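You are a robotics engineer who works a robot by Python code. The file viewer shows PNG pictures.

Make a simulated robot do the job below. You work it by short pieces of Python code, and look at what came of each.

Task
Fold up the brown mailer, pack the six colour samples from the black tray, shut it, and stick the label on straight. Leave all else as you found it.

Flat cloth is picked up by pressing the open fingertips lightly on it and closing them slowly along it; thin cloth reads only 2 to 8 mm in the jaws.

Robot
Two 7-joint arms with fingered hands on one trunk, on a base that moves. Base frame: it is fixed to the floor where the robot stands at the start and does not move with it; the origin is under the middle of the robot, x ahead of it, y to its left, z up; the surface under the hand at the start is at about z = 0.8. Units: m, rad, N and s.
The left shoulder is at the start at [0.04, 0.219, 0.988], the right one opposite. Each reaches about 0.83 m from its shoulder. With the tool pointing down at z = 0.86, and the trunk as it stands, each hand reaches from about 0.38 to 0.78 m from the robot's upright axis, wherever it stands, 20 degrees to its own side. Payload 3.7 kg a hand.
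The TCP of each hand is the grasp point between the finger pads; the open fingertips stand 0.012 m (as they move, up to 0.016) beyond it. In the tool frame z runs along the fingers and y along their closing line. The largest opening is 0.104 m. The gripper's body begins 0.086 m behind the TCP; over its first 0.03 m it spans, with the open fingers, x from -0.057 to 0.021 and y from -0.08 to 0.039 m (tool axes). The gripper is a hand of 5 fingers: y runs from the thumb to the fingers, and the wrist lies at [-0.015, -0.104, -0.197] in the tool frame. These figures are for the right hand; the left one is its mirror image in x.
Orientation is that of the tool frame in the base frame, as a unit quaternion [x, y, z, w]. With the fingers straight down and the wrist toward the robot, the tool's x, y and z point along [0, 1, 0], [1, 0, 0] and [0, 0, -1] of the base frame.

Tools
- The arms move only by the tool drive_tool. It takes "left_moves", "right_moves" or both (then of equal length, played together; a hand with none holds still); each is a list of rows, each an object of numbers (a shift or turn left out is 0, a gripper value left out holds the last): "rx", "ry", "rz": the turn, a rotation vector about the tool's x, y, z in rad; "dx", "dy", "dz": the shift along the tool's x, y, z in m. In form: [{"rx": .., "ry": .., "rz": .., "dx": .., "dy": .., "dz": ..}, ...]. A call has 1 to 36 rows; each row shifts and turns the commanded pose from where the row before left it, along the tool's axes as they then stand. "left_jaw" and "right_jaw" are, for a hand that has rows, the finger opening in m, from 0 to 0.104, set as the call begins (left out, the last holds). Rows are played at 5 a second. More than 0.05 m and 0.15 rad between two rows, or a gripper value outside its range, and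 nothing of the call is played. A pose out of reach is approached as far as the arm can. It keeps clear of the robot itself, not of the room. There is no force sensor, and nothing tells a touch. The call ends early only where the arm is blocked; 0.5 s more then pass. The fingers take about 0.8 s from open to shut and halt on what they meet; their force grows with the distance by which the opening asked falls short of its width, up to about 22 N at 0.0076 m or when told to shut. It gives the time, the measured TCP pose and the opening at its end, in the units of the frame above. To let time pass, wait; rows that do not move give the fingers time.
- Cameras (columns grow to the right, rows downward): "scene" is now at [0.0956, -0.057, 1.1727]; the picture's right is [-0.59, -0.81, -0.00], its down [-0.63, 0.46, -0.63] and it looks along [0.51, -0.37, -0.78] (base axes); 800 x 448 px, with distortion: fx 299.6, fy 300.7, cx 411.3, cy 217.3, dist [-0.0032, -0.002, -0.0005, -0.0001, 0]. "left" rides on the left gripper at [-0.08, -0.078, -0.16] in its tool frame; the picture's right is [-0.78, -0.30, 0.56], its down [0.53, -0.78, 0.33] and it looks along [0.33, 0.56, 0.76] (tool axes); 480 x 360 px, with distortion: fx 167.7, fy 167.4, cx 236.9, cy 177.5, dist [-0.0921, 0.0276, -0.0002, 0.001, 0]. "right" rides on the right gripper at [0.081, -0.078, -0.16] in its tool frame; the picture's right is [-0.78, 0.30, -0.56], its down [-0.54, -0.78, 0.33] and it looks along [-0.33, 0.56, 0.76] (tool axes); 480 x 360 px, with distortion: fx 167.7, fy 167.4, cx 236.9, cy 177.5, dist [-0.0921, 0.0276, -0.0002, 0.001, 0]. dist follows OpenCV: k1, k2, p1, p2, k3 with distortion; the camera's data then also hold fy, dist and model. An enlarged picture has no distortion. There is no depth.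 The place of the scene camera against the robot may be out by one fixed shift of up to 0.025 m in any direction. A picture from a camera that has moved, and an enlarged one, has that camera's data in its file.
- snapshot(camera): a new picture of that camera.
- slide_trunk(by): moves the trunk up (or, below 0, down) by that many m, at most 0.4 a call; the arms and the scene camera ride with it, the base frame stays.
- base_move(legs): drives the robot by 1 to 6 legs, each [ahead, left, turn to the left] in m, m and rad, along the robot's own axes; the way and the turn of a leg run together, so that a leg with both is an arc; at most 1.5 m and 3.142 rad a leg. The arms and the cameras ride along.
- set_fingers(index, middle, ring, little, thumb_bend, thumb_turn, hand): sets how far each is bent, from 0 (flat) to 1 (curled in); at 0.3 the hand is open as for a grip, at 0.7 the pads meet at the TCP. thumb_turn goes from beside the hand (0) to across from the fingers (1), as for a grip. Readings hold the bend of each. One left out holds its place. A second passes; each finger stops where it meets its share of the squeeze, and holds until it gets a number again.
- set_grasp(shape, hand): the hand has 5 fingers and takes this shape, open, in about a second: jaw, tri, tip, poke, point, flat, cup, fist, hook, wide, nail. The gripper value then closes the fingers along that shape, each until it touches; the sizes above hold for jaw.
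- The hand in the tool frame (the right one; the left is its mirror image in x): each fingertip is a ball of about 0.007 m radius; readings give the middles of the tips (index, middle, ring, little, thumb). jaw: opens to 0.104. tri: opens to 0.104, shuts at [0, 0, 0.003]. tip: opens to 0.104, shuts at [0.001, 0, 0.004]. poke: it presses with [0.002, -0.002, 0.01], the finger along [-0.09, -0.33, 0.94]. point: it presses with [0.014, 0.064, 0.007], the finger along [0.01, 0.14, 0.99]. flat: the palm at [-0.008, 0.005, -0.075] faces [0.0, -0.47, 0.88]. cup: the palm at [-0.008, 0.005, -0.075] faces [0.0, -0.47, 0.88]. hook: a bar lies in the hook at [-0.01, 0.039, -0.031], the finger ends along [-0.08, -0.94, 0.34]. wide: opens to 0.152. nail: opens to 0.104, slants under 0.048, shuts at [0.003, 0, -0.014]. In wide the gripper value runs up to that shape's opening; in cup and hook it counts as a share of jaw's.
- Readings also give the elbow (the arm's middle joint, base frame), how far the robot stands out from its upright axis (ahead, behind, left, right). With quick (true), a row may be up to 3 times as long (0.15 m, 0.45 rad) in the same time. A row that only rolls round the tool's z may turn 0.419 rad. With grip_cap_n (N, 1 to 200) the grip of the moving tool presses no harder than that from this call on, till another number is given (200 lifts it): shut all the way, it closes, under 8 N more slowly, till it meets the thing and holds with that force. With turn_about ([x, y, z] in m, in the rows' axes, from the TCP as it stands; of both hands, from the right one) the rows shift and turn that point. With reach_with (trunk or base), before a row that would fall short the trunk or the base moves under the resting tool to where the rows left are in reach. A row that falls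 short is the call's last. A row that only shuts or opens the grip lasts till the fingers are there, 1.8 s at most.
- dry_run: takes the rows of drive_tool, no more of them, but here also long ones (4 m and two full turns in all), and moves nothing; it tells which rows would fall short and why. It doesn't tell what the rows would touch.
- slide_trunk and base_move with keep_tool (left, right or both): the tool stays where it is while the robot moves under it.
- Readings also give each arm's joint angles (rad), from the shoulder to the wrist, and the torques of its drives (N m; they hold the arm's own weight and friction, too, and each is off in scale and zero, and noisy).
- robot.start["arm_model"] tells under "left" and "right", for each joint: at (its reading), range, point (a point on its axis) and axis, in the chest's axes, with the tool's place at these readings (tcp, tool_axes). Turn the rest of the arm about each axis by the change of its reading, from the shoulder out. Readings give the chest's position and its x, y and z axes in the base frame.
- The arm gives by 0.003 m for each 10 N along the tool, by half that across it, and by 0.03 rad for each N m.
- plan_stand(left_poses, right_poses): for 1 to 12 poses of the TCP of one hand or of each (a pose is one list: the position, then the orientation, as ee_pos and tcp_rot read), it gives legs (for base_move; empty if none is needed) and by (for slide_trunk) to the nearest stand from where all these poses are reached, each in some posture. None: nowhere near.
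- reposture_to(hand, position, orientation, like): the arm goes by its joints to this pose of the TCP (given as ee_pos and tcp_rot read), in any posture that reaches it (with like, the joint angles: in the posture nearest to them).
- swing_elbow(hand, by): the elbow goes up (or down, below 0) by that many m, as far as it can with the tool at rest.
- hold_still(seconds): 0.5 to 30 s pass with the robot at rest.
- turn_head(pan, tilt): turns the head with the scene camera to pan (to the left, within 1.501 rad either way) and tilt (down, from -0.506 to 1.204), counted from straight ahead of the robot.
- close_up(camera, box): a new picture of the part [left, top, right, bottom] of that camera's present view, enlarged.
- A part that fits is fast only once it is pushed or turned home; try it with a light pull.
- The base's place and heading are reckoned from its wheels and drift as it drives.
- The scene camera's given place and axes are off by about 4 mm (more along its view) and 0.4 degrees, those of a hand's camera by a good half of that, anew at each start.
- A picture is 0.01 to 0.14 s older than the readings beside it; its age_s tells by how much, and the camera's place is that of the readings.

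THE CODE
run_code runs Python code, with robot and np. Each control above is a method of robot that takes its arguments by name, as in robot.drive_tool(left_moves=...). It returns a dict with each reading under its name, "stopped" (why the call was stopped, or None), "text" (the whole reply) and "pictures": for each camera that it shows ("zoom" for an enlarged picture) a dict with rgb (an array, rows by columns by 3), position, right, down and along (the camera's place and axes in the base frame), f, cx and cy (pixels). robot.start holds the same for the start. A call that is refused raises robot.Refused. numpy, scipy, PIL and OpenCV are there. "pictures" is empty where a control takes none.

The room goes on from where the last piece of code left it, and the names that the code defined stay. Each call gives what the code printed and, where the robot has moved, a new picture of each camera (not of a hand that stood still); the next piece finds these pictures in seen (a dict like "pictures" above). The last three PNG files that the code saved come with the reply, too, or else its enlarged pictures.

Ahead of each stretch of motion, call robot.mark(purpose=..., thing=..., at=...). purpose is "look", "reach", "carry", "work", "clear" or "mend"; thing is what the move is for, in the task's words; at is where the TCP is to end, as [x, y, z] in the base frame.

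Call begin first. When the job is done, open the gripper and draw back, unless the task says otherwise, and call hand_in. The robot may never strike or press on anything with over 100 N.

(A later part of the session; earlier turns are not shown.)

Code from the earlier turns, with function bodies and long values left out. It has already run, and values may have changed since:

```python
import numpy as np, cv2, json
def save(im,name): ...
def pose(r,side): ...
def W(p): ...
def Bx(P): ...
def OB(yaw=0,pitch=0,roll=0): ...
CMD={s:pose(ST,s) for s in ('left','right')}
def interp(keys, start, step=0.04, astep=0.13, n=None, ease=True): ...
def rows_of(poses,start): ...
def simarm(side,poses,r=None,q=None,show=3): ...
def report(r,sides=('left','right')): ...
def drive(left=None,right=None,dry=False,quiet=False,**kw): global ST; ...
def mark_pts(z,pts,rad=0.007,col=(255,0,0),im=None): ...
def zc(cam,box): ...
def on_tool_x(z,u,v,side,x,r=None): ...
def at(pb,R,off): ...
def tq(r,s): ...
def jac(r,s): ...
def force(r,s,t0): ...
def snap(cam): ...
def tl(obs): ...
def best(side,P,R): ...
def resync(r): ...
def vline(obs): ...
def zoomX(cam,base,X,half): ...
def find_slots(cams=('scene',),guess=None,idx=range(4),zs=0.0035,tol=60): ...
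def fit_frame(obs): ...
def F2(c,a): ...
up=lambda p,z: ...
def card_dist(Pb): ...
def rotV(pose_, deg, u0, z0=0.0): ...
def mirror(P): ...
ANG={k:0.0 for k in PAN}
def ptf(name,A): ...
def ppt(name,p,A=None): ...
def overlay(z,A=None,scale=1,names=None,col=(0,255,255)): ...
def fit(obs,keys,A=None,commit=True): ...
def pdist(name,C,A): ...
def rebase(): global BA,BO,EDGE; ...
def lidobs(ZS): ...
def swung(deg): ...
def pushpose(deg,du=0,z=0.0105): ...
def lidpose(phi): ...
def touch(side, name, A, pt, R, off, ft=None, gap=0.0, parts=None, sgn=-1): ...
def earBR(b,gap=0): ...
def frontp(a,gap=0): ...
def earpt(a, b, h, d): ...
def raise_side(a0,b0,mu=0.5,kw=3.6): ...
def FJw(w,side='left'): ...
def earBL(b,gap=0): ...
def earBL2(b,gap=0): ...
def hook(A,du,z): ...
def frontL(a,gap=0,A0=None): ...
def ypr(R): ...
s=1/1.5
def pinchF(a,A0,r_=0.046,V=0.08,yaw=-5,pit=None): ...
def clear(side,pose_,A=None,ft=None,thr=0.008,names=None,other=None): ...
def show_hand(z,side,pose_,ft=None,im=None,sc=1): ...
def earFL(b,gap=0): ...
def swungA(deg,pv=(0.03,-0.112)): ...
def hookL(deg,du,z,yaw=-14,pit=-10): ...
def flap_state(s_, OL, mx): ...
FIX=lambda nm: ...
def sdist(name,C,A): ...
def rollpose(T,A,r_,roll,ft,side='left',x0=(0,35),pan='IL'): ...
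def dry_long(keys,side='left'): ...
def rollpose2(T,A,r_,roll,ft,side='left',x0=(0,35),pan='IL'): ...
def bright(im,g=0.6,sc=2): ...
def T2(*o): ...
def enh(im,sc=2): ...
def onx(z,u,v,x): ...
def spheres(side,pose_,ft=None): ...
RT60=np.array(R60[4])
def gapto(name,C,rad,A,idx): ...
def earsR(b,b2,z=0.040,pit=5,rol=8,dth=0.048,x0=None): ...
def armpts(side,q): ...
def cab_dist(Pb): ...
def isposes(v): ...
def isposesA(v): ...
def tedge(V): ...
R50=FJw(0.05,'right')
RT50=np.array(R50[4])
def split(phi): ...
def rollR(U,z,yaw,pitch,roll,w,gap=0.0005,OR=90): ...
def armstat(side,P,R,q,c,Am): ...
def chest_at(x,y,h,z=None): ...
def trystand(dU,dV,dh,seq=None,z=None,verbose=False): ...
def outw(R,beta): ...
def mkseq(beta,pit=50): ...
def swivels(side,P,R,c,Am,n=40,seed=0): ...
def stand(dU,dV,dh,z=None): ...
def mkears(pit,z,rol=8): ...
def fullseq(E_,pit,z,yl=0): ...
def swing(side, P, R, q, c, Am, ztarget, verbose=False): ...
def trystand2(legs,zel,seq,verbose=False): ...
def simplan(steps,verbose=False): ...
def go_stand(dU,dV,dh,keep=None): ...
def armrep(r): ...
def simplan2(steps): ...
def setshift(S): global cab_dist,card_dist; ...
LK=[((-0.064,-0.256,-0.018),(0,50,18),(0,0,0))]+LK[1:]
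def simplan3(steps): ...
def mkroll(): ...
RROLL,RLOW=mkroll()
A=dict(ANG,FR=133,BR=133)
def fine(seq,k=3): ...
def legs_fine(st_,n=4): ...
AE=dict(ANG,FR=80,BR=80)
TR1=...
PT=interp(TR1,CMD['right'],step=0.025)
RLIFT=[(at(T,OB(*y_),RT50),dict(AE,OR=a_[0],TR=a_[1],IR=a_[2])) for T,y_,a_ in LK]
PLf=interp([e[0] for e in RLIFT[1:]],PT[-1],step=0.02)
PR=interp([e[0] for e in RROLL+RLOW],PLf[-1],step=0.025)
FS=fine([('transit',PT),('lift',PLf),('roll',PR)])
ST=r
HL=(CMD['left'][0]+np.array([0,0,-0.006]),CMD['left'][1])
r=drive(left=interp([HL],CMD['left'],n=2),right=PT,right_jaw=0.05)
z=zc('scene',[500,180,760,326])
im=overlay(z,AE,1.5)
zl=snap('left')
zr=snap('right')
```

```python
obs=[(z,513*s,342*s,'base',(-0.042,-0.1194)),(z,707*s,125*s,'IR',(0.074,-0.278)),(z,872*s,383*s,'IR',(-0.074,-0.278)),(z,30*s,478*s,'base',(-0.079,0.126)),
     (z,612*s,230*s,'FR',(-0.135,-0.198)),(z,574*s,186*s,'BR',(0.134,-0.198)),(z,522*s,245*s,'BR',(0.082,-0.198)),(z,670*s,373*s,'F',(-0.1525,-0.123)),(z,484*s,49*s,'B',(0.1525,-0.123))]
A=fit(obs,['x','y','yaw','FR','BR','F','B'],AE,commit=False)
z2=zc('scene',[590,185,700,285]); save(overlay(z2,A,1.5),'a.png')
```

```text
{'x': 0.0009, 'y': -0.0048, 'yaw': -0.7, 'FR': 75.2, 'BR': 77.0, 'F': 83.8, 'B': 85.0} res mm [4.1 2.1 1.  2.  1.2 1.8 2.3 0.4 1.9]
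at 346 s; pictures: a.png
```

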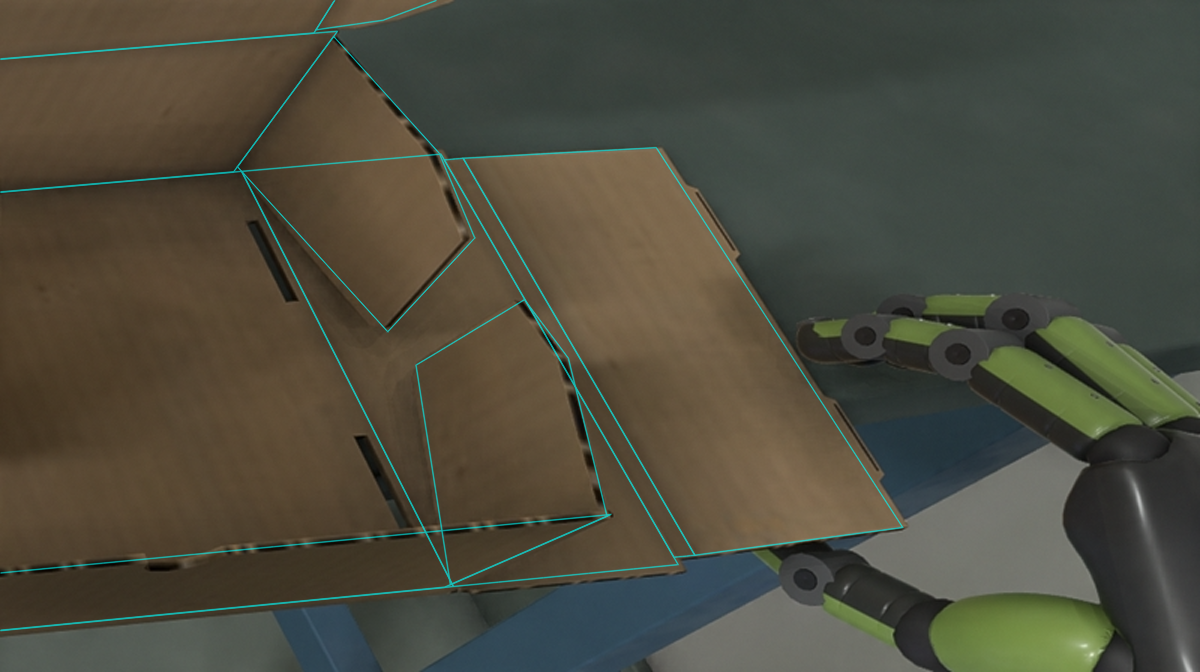

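```python
ANG.update({k:A[k] for k in ('x','y','yaw','F','B','FR','BR')}); rebase()
AE=dict(ANG,FR=88,BR=88)
RLIFT=[(at(T,OB(*y_),RT50),dict(AE,OR=a_[0],TR=a_[1],IR=a_[2])) for T,y_,a_ in LK]
PLf=interp([e[0] for e in RLIFT[1:]],CMD['right'],step=0.018)
print(len(PLf),Bx(PLf[0][0]+PLf[0][1]@RT50))
robot.mark(purpose='work',thing='right side wall of the mailer',at=PLf[-1][0].tolist())
r=drive(right=PLf); armrep(r); report(r,('left',))
A=RLIFT[-1][1]
z=zc('scene',[490,160,730,295]); im=overlay(z,A,1.5); save(im,'a.png')
zl=snap('left'); zr=snap('right')
save(np.hstack([bright(zl['rgb'],0.7,1.5),bright(zr['rgb'],0.7,1.5)]),'c.png')
```

```text
frame [ 0.2318 -0.1768  0.8   ] -10.662203727890613 edge -0.057596768253427535
13 [-0.064  -0.2534 -0.0103]
t 348.8
right tcp [-0.038  -0.1412  0.0864] meas-cmd mm [ 0.1 -0.3 -0.1] rot [-0.001 -0.004  0.002] w 0.0501 elbow [-0.389 -0.197  0.41 ] q [ 0.45  1.61 -1.54  1.9   1.72  0.96 -0.23]
   tips [[-0.0115, -0.139, 0.1066], [-0.013, -0.156, 0.1046], [-0.0171, -0.1715, 0.105], [-0.0241, -0.1875, 0.1144], [-0.0598, -0.1373, 0.0608]]
left shoulder [-0.316  0.556  0.417] elbow [-0.059  0.503  0.238] cab 0.660 card 0.049
right shoulder [-0.36   0.12   0.418] elbow [-0.388 -0.197  0.41 ] cab 0.111 card 0.490
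left tcp [-0.0059  0.1252  0.0156] meas-cmd mm [ 2.6 -3.6  7.4] rot [-0.016  0.001  0.   ] w 0.0054 elbow [-0.06   0.501  0.235] q [ 0.96 -0.02 -1.41  1.3   1.1  -0.98 -0.33]
   tips [[-0.0137, 0.1158, 0.011], [0.0031, 0.0915, 0.0097], [0.015, 0.0644, 0.0124], [0.0368, 0.1145, 0.0294], [-0.0054, 0.1347, 0.014]]
at 349 s; pictures: scene, right, a.png, c.png
```

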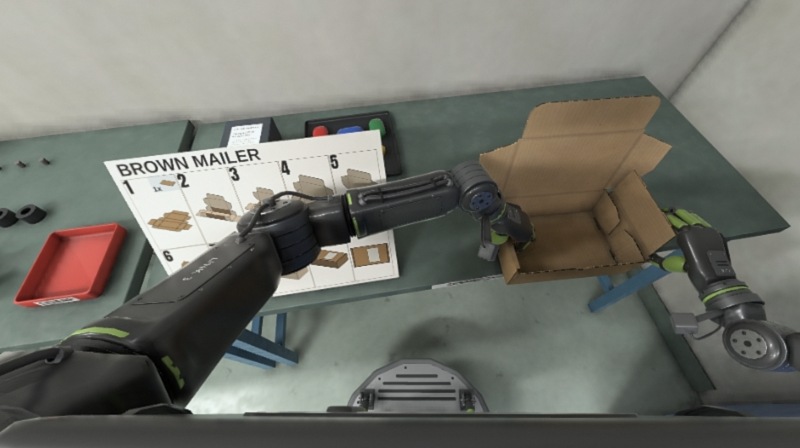

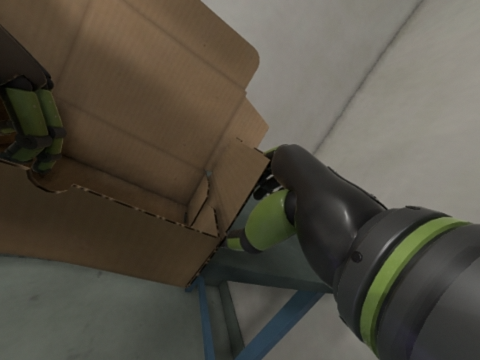

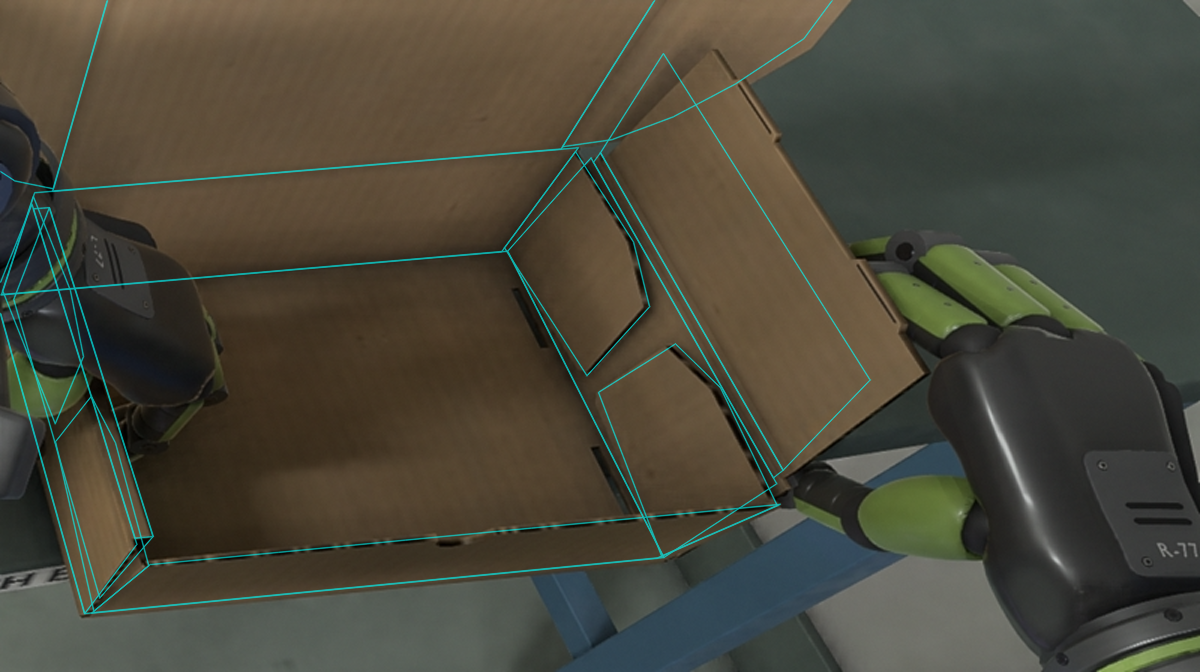

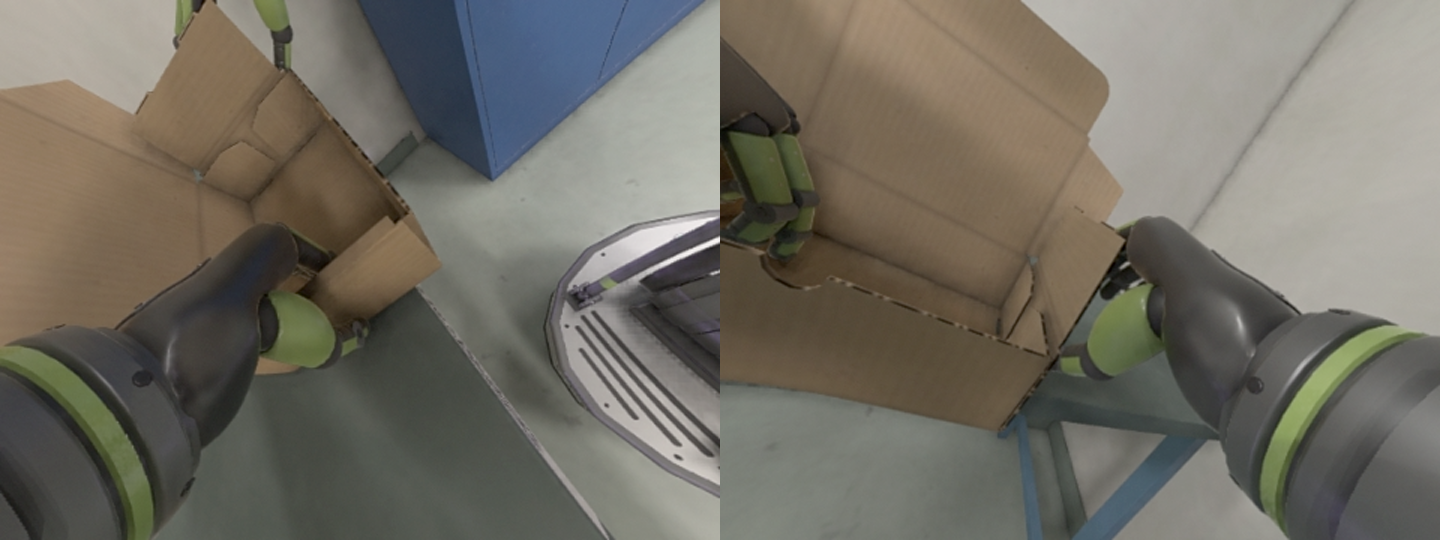

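```python
obs=[(z,716*s,50*s,'IR',(0.074,-0.278)),(z,927*s,373*s,'IR',(-0.074,-0.278)),(z,787*s,476*s,'IR',(-0.0765,-0.207)),(z,608*s,152*s,'IR',(0.0765,-0.207)),(z,663*s,558*s,'base',(-0.079,-0.126)),(z,85*s,615*s,'base',(-0.079,0.126)),(z,506*s,250*s,'base',(0.079,-0.126))]
zl2=zc('left',[70,0,230,150]); 
A=fit(obs,['x','y','yaw','OR','IR'],dict(AE,OR=90,TR=0,IR=0),commit=False)
save(overlay(zl2,A,2),'a.png'); zr2=zc('right',[160,120,320,300]); save(overlay(zr2,A,2),'b.png')
```

```text
{'x': -0.0007, 'y': 0.0002, 'yaw': -0.1, 'OR': 89.4, 'IR': -1.1} res mm [0.9 0.7 1.9 1.  0.5 0.6 1.3]
at 349 s; pictures: a.png, b.png
```

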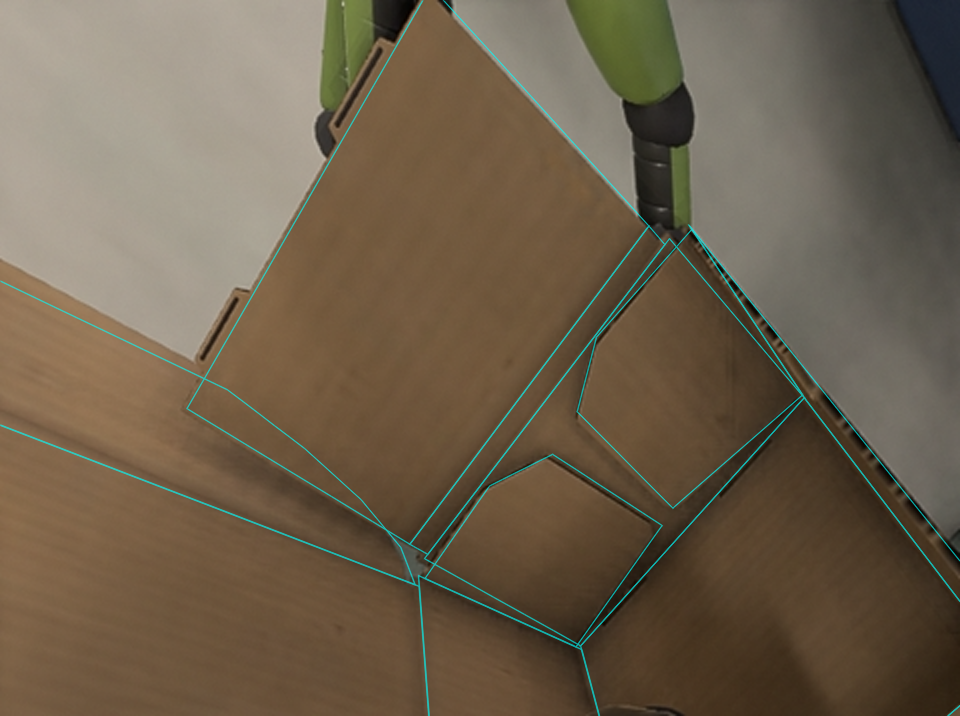

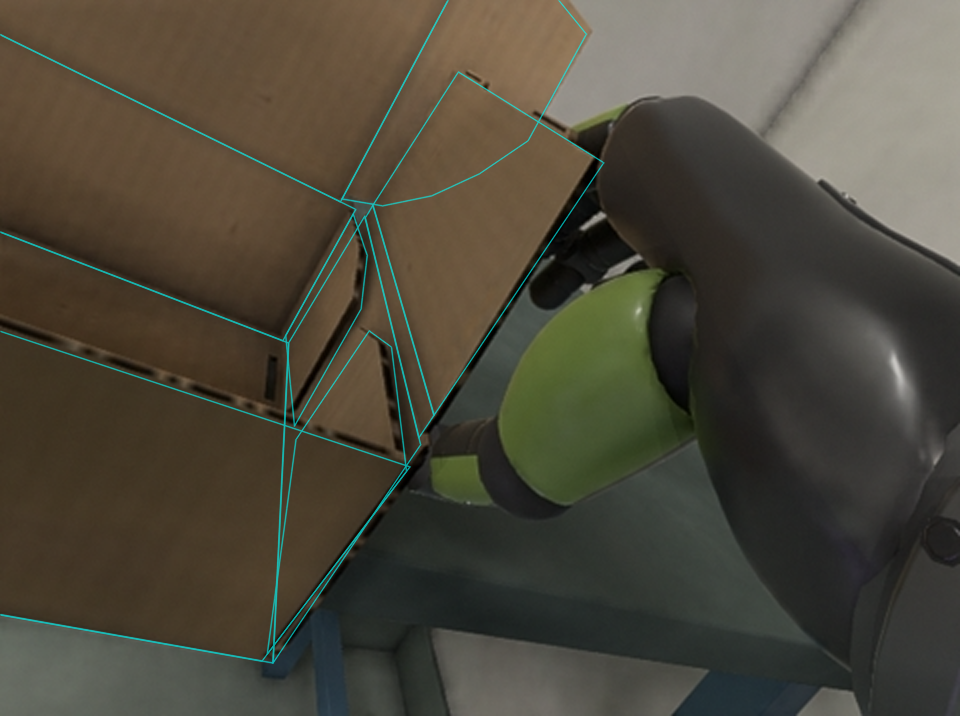

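```python
ANG.update(FR=88,BR=88,OR=89.5)
RROLL=[rollR(*a) for a in [(-0.058,0.062,8,48,4,0.06,0.001),(-0.050,0.062,28,46,0,0.06,0.001),(-0.038,0.061,48,40,-4,0.06,0.001),(-0.024,0.060,66,28,-5,0.06,0.001),(-0.012,0.058,80,14,-3,0.06,0.002),(-0.005,0.055,88,3,0,0.06,0.004)]]
p0=at((-0.060,-0.1372,0.060),OB(0,46,5),RT60)
PR=interp([e[0] for e in RROLL],CMD['right'],step=0.02,astep=0.11); print(len(PR))
print(robot.dry_run(right_moves=rows_of(PR,CMD['right']))['text'][:100])
robot.mark(purpose='work',thing='right inner wall of the mailer',at=PR[-1][0].tolist())
r=drive(right=PR,right_jaw=0.06); armrep(r); report(r,('left',))
A=RROLL[-1][1]
z=zc('scene',[490,160,730,295]); im=overlay(z,A,1.5); save(im,'a.png')
zl2=zc('left',[70,0,230,150]); save(overlay(zl2,A,2),'b.png')
zr=snap('right'); save(bright(zr['rgb'],0.7,2),'c.png')
```

```text
V -0.1363 phi 11 cost 0.00 gaps [ 0. 16. 34. 51.] r [33. 29. 27. 32.] U [ -8.  -5.  -6. -12.] {'FR': ('tip4', 3), 'OR': ('tip4', 1), 'TR': ('th', 3), 'IR': ('tip0', 0)}
V -0.1363 phi 41 cost 0.00 gaps [ 0. 11. 25. 44.] r [36. 26. 17. 14.] U [-6.  2.  8.  7.] {'FR': ('tip4', 3), 'OR': ('tip4', 1), 'IR': ('tip0', 0)}
V -0.1363 phi 65 cost 0.00 gaps [ 0.  6. 15. 32.] r [43. 33. 23. 15.] U [-6.  7. 18. 22.] {'FR': ('tip4', 3), 'OR': ('tip4', 1), 'IR': ('tip0', 0)}
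V -0.1363 phi 86 cost 0.00 gaps [ 0.  2.  8. 21.] r [50. 44. 36. 27.] U [-5. 11. 25. 35.] {'FR': ('tip4', 2), 'OR': ('tip4', 1), 'IR': ('tip0', 0)}
V -0.1373 phi 104 cost 0.00 gaps [ 0.  0.  4. 16.] r [56. 53. 48. 40.] U [-6. 11. 27. 40.] {'FR': ('tip4', 3), 'OR': ('tip4', 2), 'IR': ('tip1', 0)}
V -0.1393 phi 120 cost 0.00 gaps [ 1.  0.  3. 14.] r [59. 59. 56. 49.] U [-8.  9. 26. 40.] {'FR': ('tip4', 5), 'OR': ('tip4', 4), 'IR': ('tip1', 0)}
19
every row is in reach
right fingertips at the last pose, as now bent (base frame): [[0.211, -0.243, 
t 352.9
right tcp [-0.0034 -0.1022  0.0583] meas-cmd mm [ 0.3 -0.7 -1. ] rot [ 0.002  0.    -0.004] w 0.0596 elbow [-0.265 -0.179  0.363] q [ 1.18  1.19 -1.57  1.22 -0.85  1.29  1.29]
   tips [[-0.0083, -0.0639, 0.056], [0.0092, -0.0653, 0.0569], [0.0256, -0.0661, 0.0592], [0.0402, -0.0643, 0.0726], [-0.0061, -0.1403, 0.0536]]
left shoulder [-0.315  0.556  0.415] elbow [-0.058  0.503  0.235] cab 0.660 card 0.047
right shoulder [-0.359  0.12   0.415] elbow [-0.262 -0.178  0.363] cab 0.177 card 0.488
left tcp [-0.0059  0.1252  0.0156] meas-cmd mm [ 2.6 -3.6  7.4] rot [-0.016  0.001  0.   ] w 0.0054 elbow [-0.058  0.502  0.233] q [ 0.96 -0.02 -1.41  1.3   1.1  -0.99 -0.33]
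   tips [[-0.0137, 0.1158, 0.011], [0.0031, 0.0915, 0.0097], [0.015, 0.0644, 0.0124], [0.0368, 0.1145, 0.0294], [-0.004, 0.1345, 0.0138]]
at 353 s; pictures: scene, right, a.png, b.png, c.png
```

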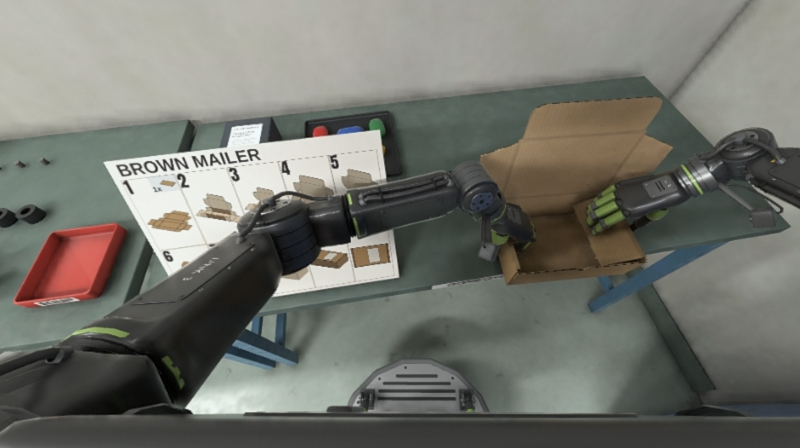

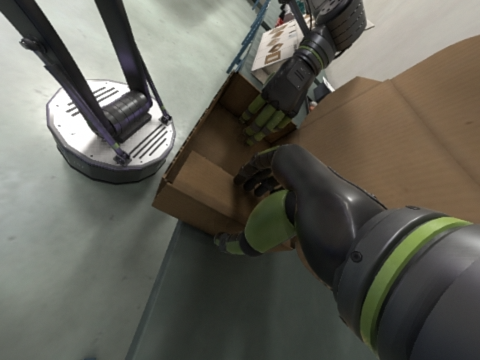

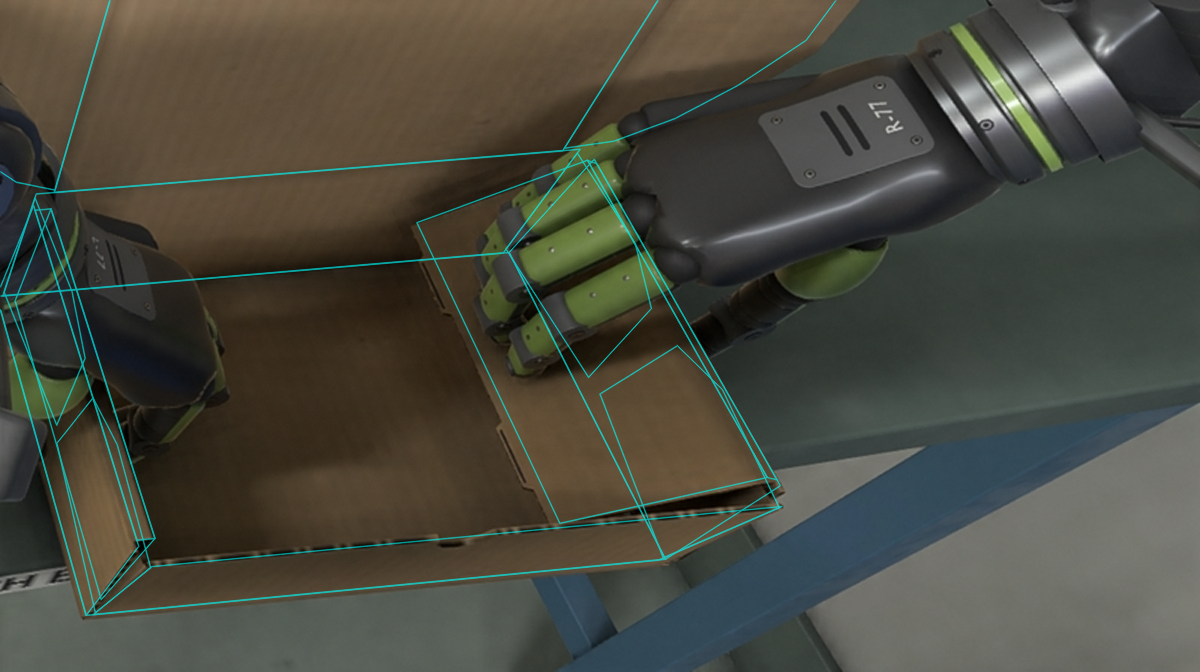

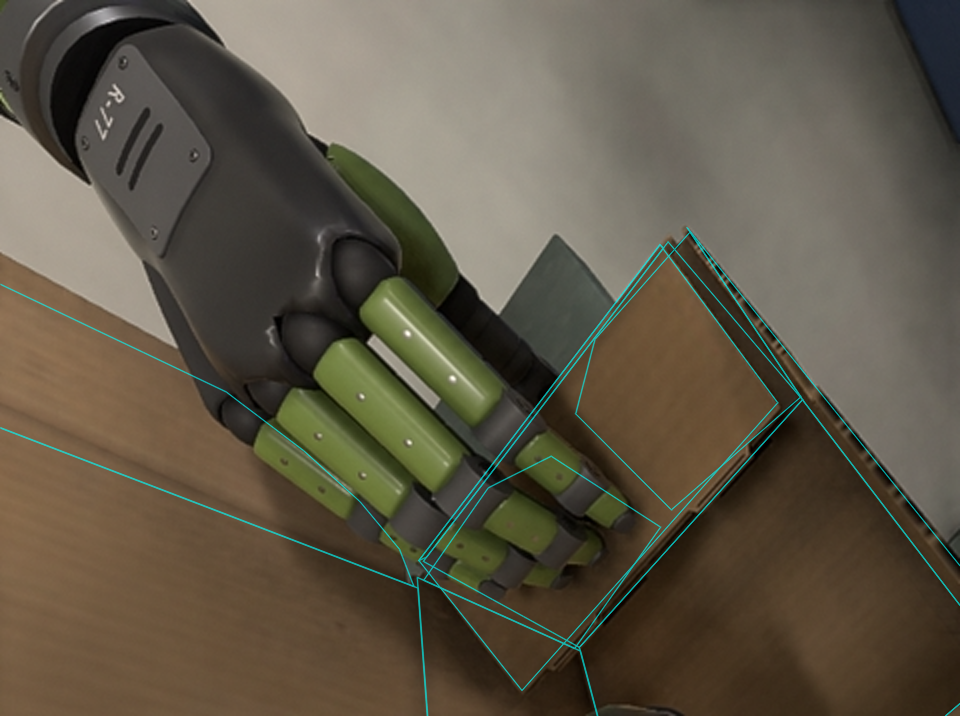

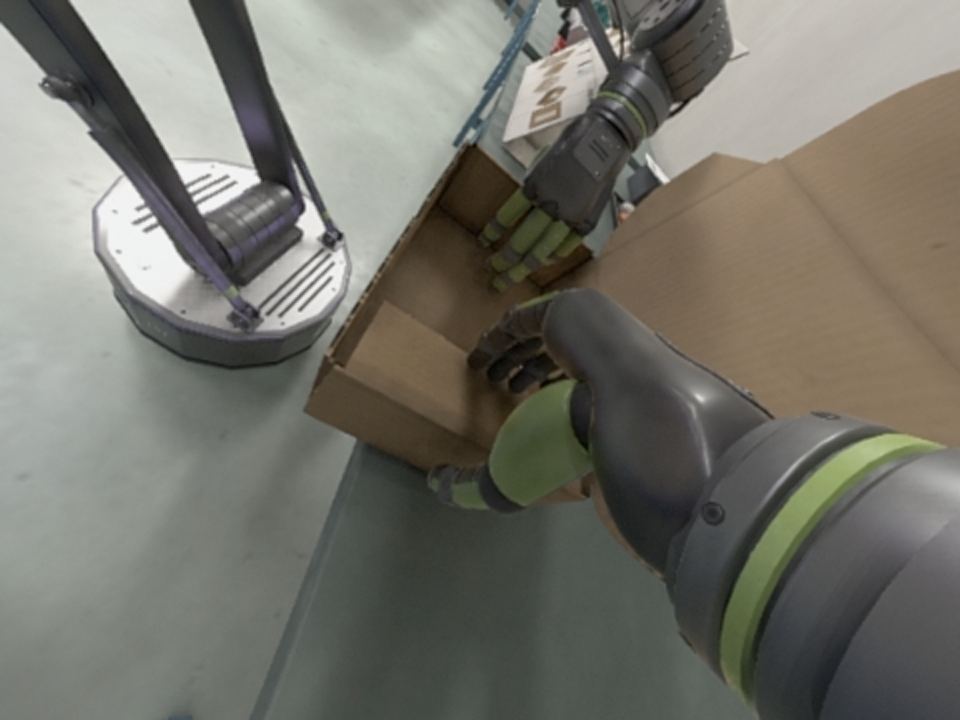

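```python
RLOW=[rollR(*a) for a in [(-0.005,0.046,90,0,0,0.04,0.002),(-0.005,0.032,90,-3,0,0.04,0.0015),(-0.005,0.020,90,-4,0,0.04,0.001)]]
for p,A_ in RLOW: print(Bx(p[0]).round(4))
Pd=[RLOW[0][0]]+interp([e[0] for e in RLOW[1:]],RLOW[0][0],step=0.008)
r=drive(right=Pd,right_jaw=0.04); report(r,('left',))
A=RLOW[-1][1]
z=zc('scene',[540,190,700,280]); im=overlay(z,A,1.5); save(im,'a.png')
zl2=zc('left',[110,30,230,130]); save(bright(zl2['rgb'],0.6,2),'b.png')
zr=zc('right',[130,130,290,270]); save(bright(zr['rgb'],0.6,2),'c.png')
```

```text
V -0.1373 phi 142 cost 0.00 gaps [ 0.  0.  3. 11.] r [49. 49. 46. 37.] U [-11.   6.  23.  37.] {'FR': ('tip4', 3), 'OR': ('tip4', 2), 'IR': ('tip1', 0)}
V -0.1368 phi 151 cost 0.00 gaps [ 0.  0.  2. 10.] r [62. 62. 58. 48.] U [-11.   6.  23.  37.] {'FR': ('tip4', 2), 'OR': ('tip4', 2), 'IR': ('tip1', 0)}
V -0.1373 phi 156 cost 0.00 gaps [ 0. -0.  2.  9.] r [72. 72. 69. 58.] U [-11.   6.  23.  37.] {'base': ('tip1', 4), 'FR': ('tip4', 3), 'OR': ('th', 1), 'TR': ('th', 1), 'IR': ('tip1', 0), 'table': ('tip1', 7)}
[-0.005  -0.1093  0.0483]
[-0.005  -0.1087  0.0328]
[-0.005  -0.1092  0.0203]
t 354.6
right tcp [-0.0057 -0.1098  0.0195] meas-cmd mm [-0.7 -0.7 -0.8] rot [-0.    -0.     0.002] w 0.0421 elbow [-0.256 -0.174  0.354] q [ 1.15  1.14 -1.61  1.22 -0.97  1.2   1.3 ]
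   tips [[-0.0111, -0.0823, 0.0135], [0.0054, -0.0785, 0.0134], [0.0216, -0.0806, 0.0172], [0.038, -0.0797, 0.0293], [-0.006, -0.1329, 0.0191]]
left tcp [-0.0058  0.1251  0.0154] meas-cmd mm [ 2.6 -3.7  7.2] rot [-0.014  0.001  0.002] w 0.0053 elbow [-0.058  0.502  0.233] q [ 0.96 -0.02 -1.41  1.3   1.1  -0.99 -0.33]
   tips [[-0.0137, 0.1156, 0.0108], [-0.0013, 0.0783, 0.0101], [0.0151, 0.0643, 0.0121], [0.0352, 0.115, 0.029], [-0.004, 0.1344, 0.0136]]
at 355 s; pictures: scene, right, a.png, b.png, c.png
```

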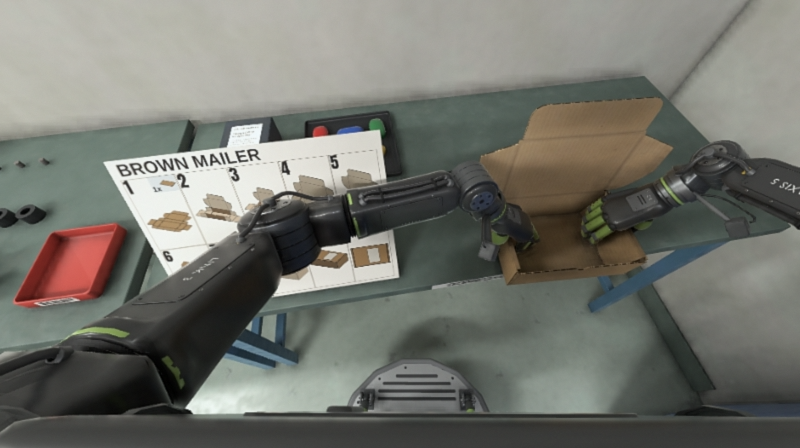

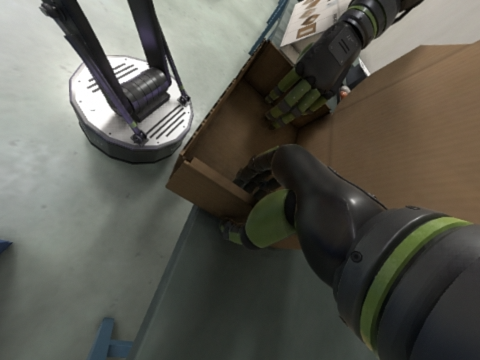

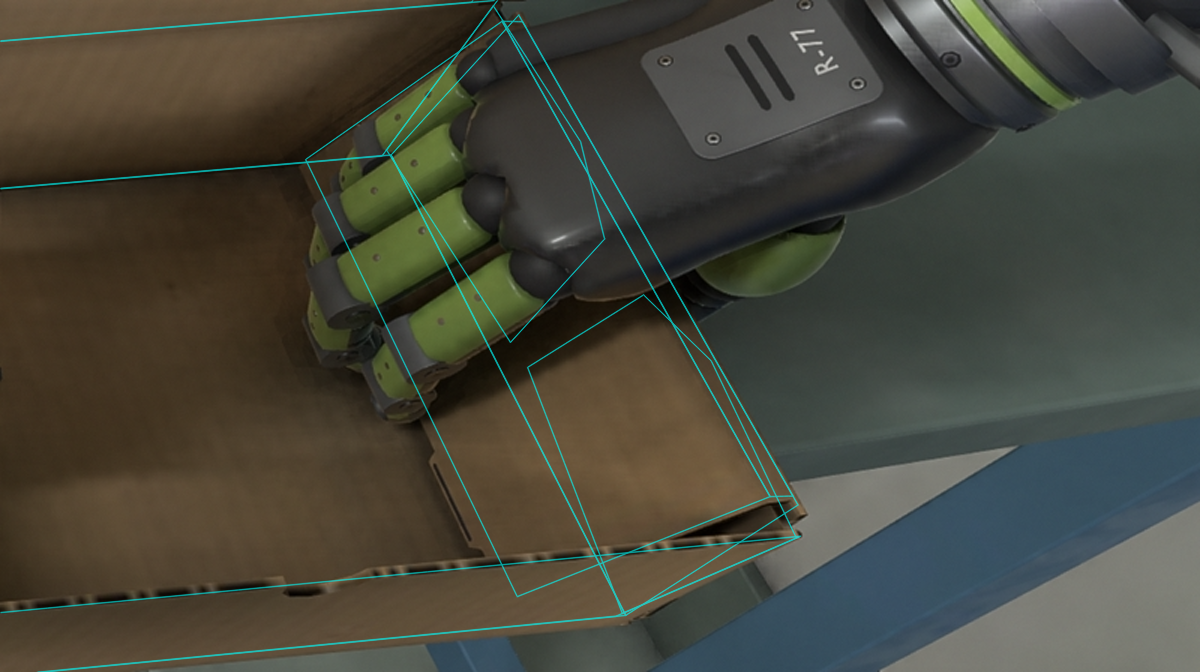

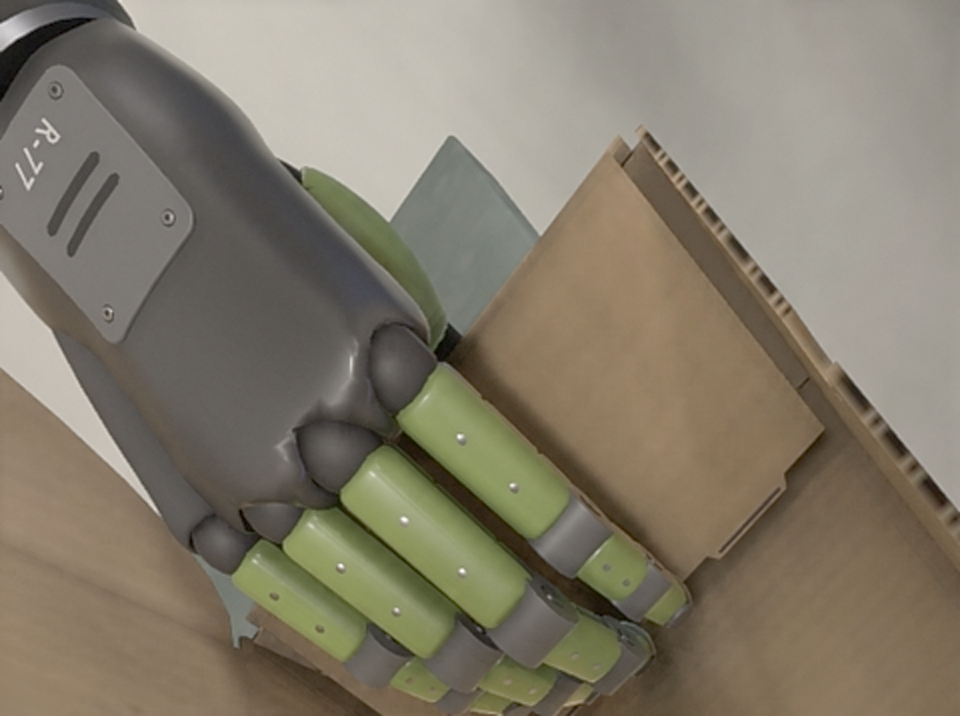

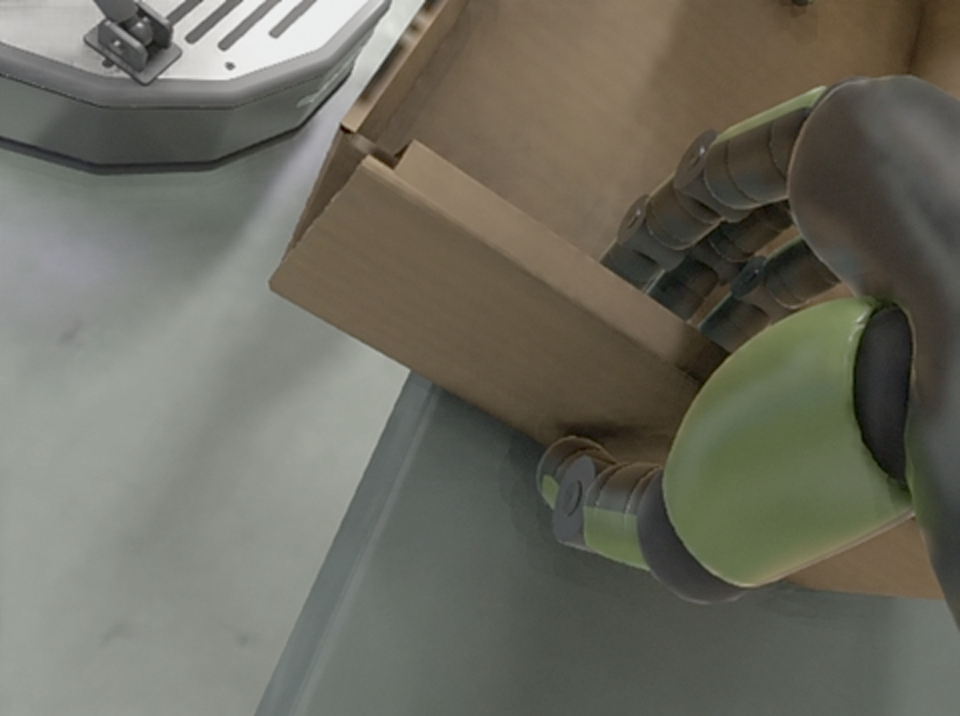

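```python
Ps=[(W((-0.005,V,z_)),OB(90,pt,0)) for V,z_,pt in [(-0.114,0.0195,-2.5),(-0.118,0.019,-1),(-0.1205,0.019,1),(-0.122,0.019,3),(-0.122,0.019,3)]]
r=drive(right=Ps,right_jaw=0.0); report(r,('left',))
A=dict(ANG,OR=90,TR=70,IR=110)
z=zc('scene',[540,190,700,280]); im=overlay(z,A,1.5); save(im,'a.png')
zl2=zc('left',[110,30,230,130]); save(bright(zl2['rgb'],0.6,2),'b.png')
zr=zc('right',[130,130,290,270]); save(bright(zr['rgb'],0.6,2),'c.png')
```

```text
t 356.1
right tcp [-0.0052 -0.1228  0.0182] meas-cmd mm [-0.2 -0.8 -0.8] rot [ 0.002 -0.005  0.004] w 0.0267 elbow [-0.243 -0.167  0.342] q [ 1.1   1.1  -1.56  1.03 -0.83  1.33  1.13]
   tips [[-0.0114, -0.1019, 0.0157], [0.0065, -0.1011, 0.0159], [0.0213, -0.1002, 0.02], [0.0364, -0.1023, 0.0315], [-0.0058, -0.1326, 0.0179]]
left tcp [-0.0065  0.1245  0.0151] meas-cmd mm [ 1.9 -4.3  6.9] rot [-0.016  0.001  0.   ] w 0.0054 elbow [-0.058  0.502  0.233] q [ 0.96 -0.02 -1.41  1.3   1.1  -0.98 -0.33]
   tips [[-0.0144, 0.115, 0.0105], [-0.0024, 0.076, 0.0106], [0.0143, 0.0636, 0.0119], [0.0362, 0.1151, 0.0285], [-0.0046, 0.1337, 0.0133]]
at 357 s; pictures: scene, right, a.png, b.png, c.png
```

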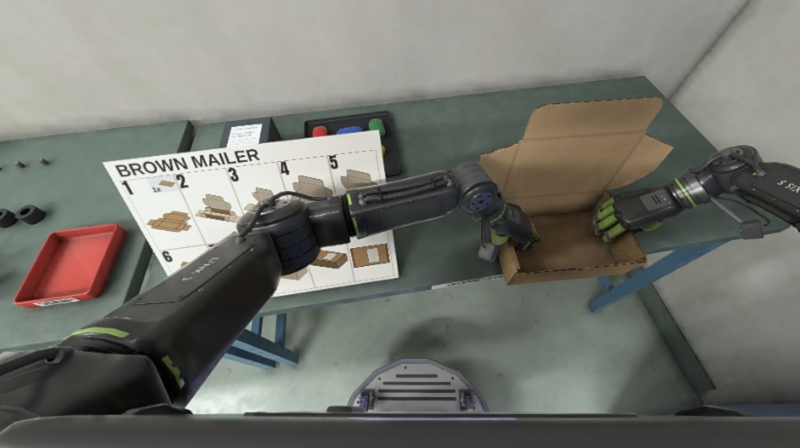

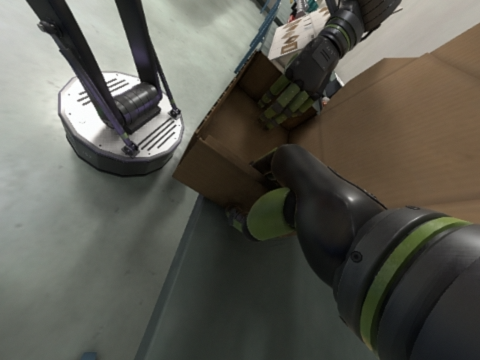

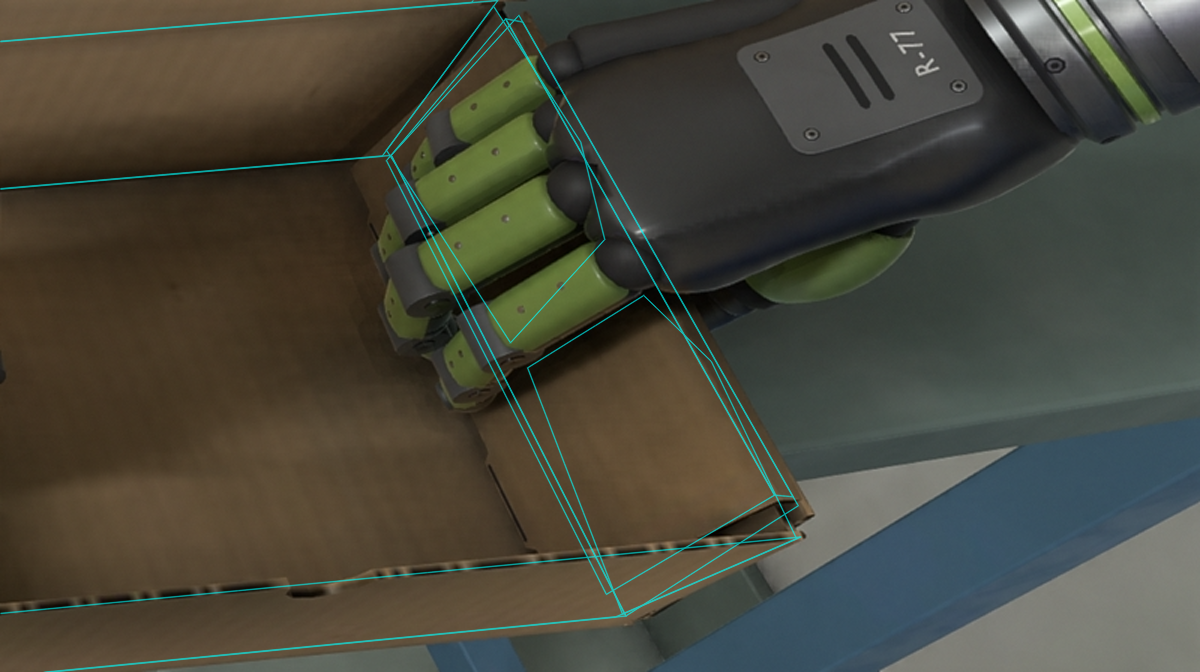

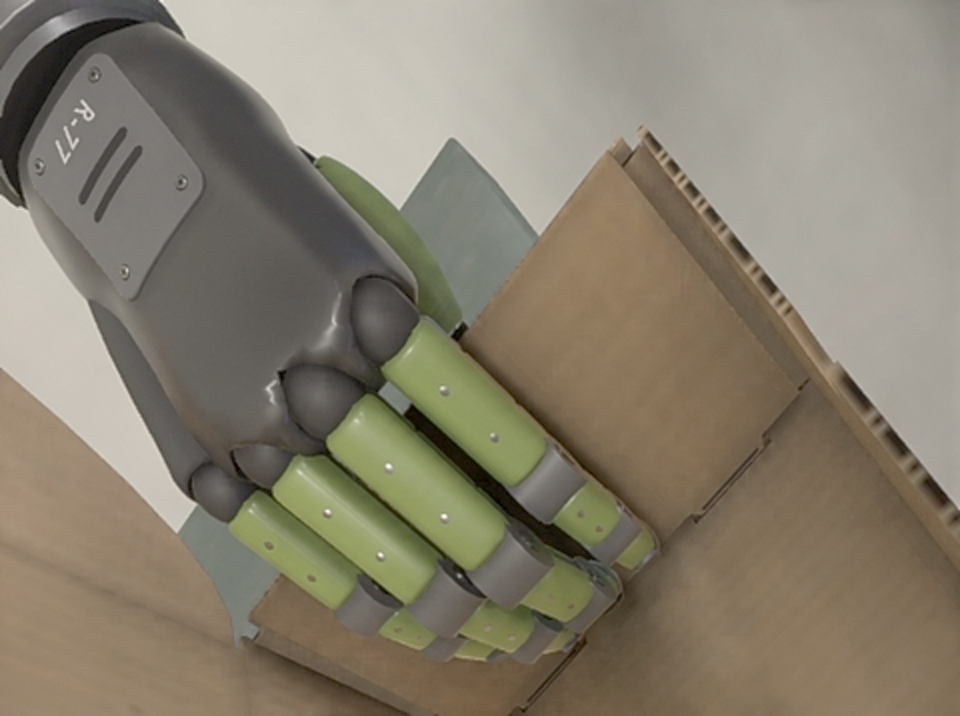

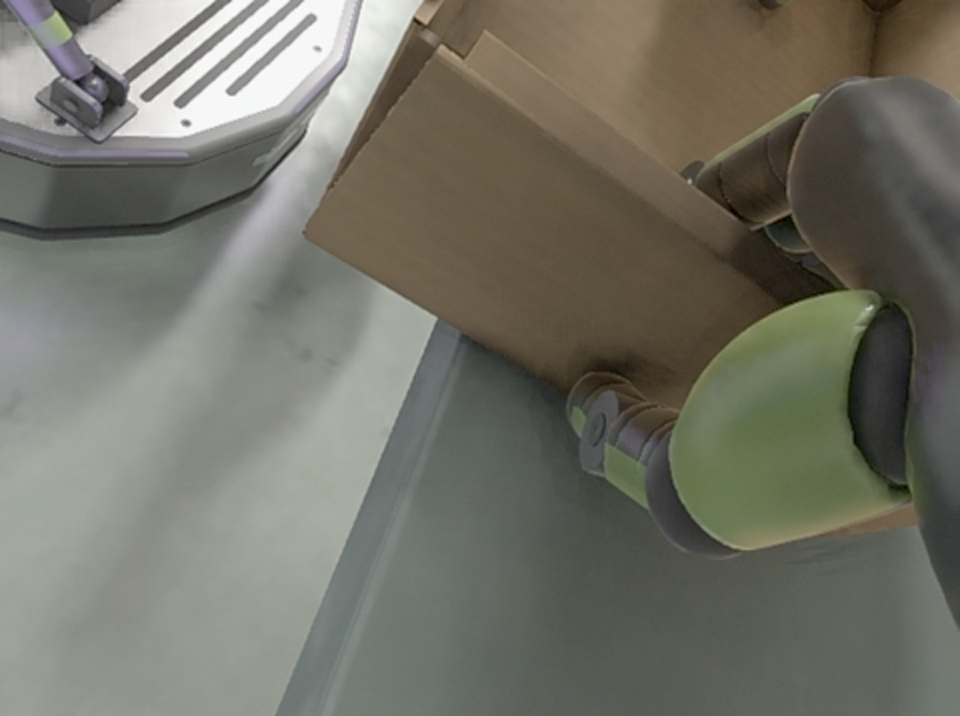

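```python
r=drive(right=[(W((-0.005,-0.1185,0.018)),OB(90,0,0)),(W((-0.005,-0.1165,0.018)),OB(90,-3,0))],right_jaw=0.024)
Ps=[(W((-0.005,V,z_)),OB(90,pt,0)) for V,z_,pt in [(-0.118,0.018,-2),(-0.1195,0.0185,0),(-0.1205,0.019,2),(-0.121,0.019,4),(-0.121,0.019,4)]]
r=drive(right=Ps,right_jaw=0.0); report(r,('left',))
z=zc('scene',[540,190,700,280]); im=overlay(z,A,1.5); save(im,'a.png')
zl2=zc('left',[110,30,230,130]); save(bright(zl2['rgb'],0.6,2),'b.png')
zr=zc('right',[130,130,290,270]); save(bright(zr['rgb'],0.6,2),'c.png')
```

```text
t 357.7
right tcp [-0.0042 -0.1199  0.0177] meas-cmd mm [ 0.8 -3.4 -0.3] rot [-0.006  0.001 -0.   ] w 0.0214 elbow [-0.249 -0.173  0.353] q [ 1.2   1.14 -1.68  1.18 -0.92  1.22  1.25]
   tips [[-0.0088, -0.1048, 0.014], [0.0072, -0.1041, 0.0142], [0.0227, -0.1009, 0.0178], [0.038, -0.0997, 0.0284], [-0.0051, -0.133, 0.0164]]
t 359.2
right tcp [-0.0041 -0.1203  0.0179] meas-cmd mm [ 0.9  0.7 -1.1] rot [-0.001 -0.004  0.004] w 0.0071 elbow [-0.242 -0.165  0.344] q [ 1.14  1.1  -1.63  1.02 -0.78  1.33  1.11]
   tips [[-0.0105, -0.1132, 0.0137], [0.0075, -0.1138, 0.0141], [0.0234, -0.1122, 0.019], [0.0386, -0.1128, 0.0307], [-0.0034, -0.1322, 0.0148]]
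left tcp [-0.0066  0.1245  0.0151] meas-cmd mm [ 1.9 -4.2  6.9] rot [-0.018  0.001 -0.002] w 0.0054 elbow [-0.059  0.504  0.233] q [ 0.96 -0.02 -1.41  1.31  1.11 -0.99 -0.32]
   tips [[-0.0144, 0.1151, 0.0105], [-0.0025, 0.0761, 0.0107], [0.0142, 0.0637, 0.012], [0.0361, 0.1151, 0.0285], [-0.0046, 0.1338, 0.0132]]
at 359 s; pictures: scene, right, a.png, b.png, c.png
```

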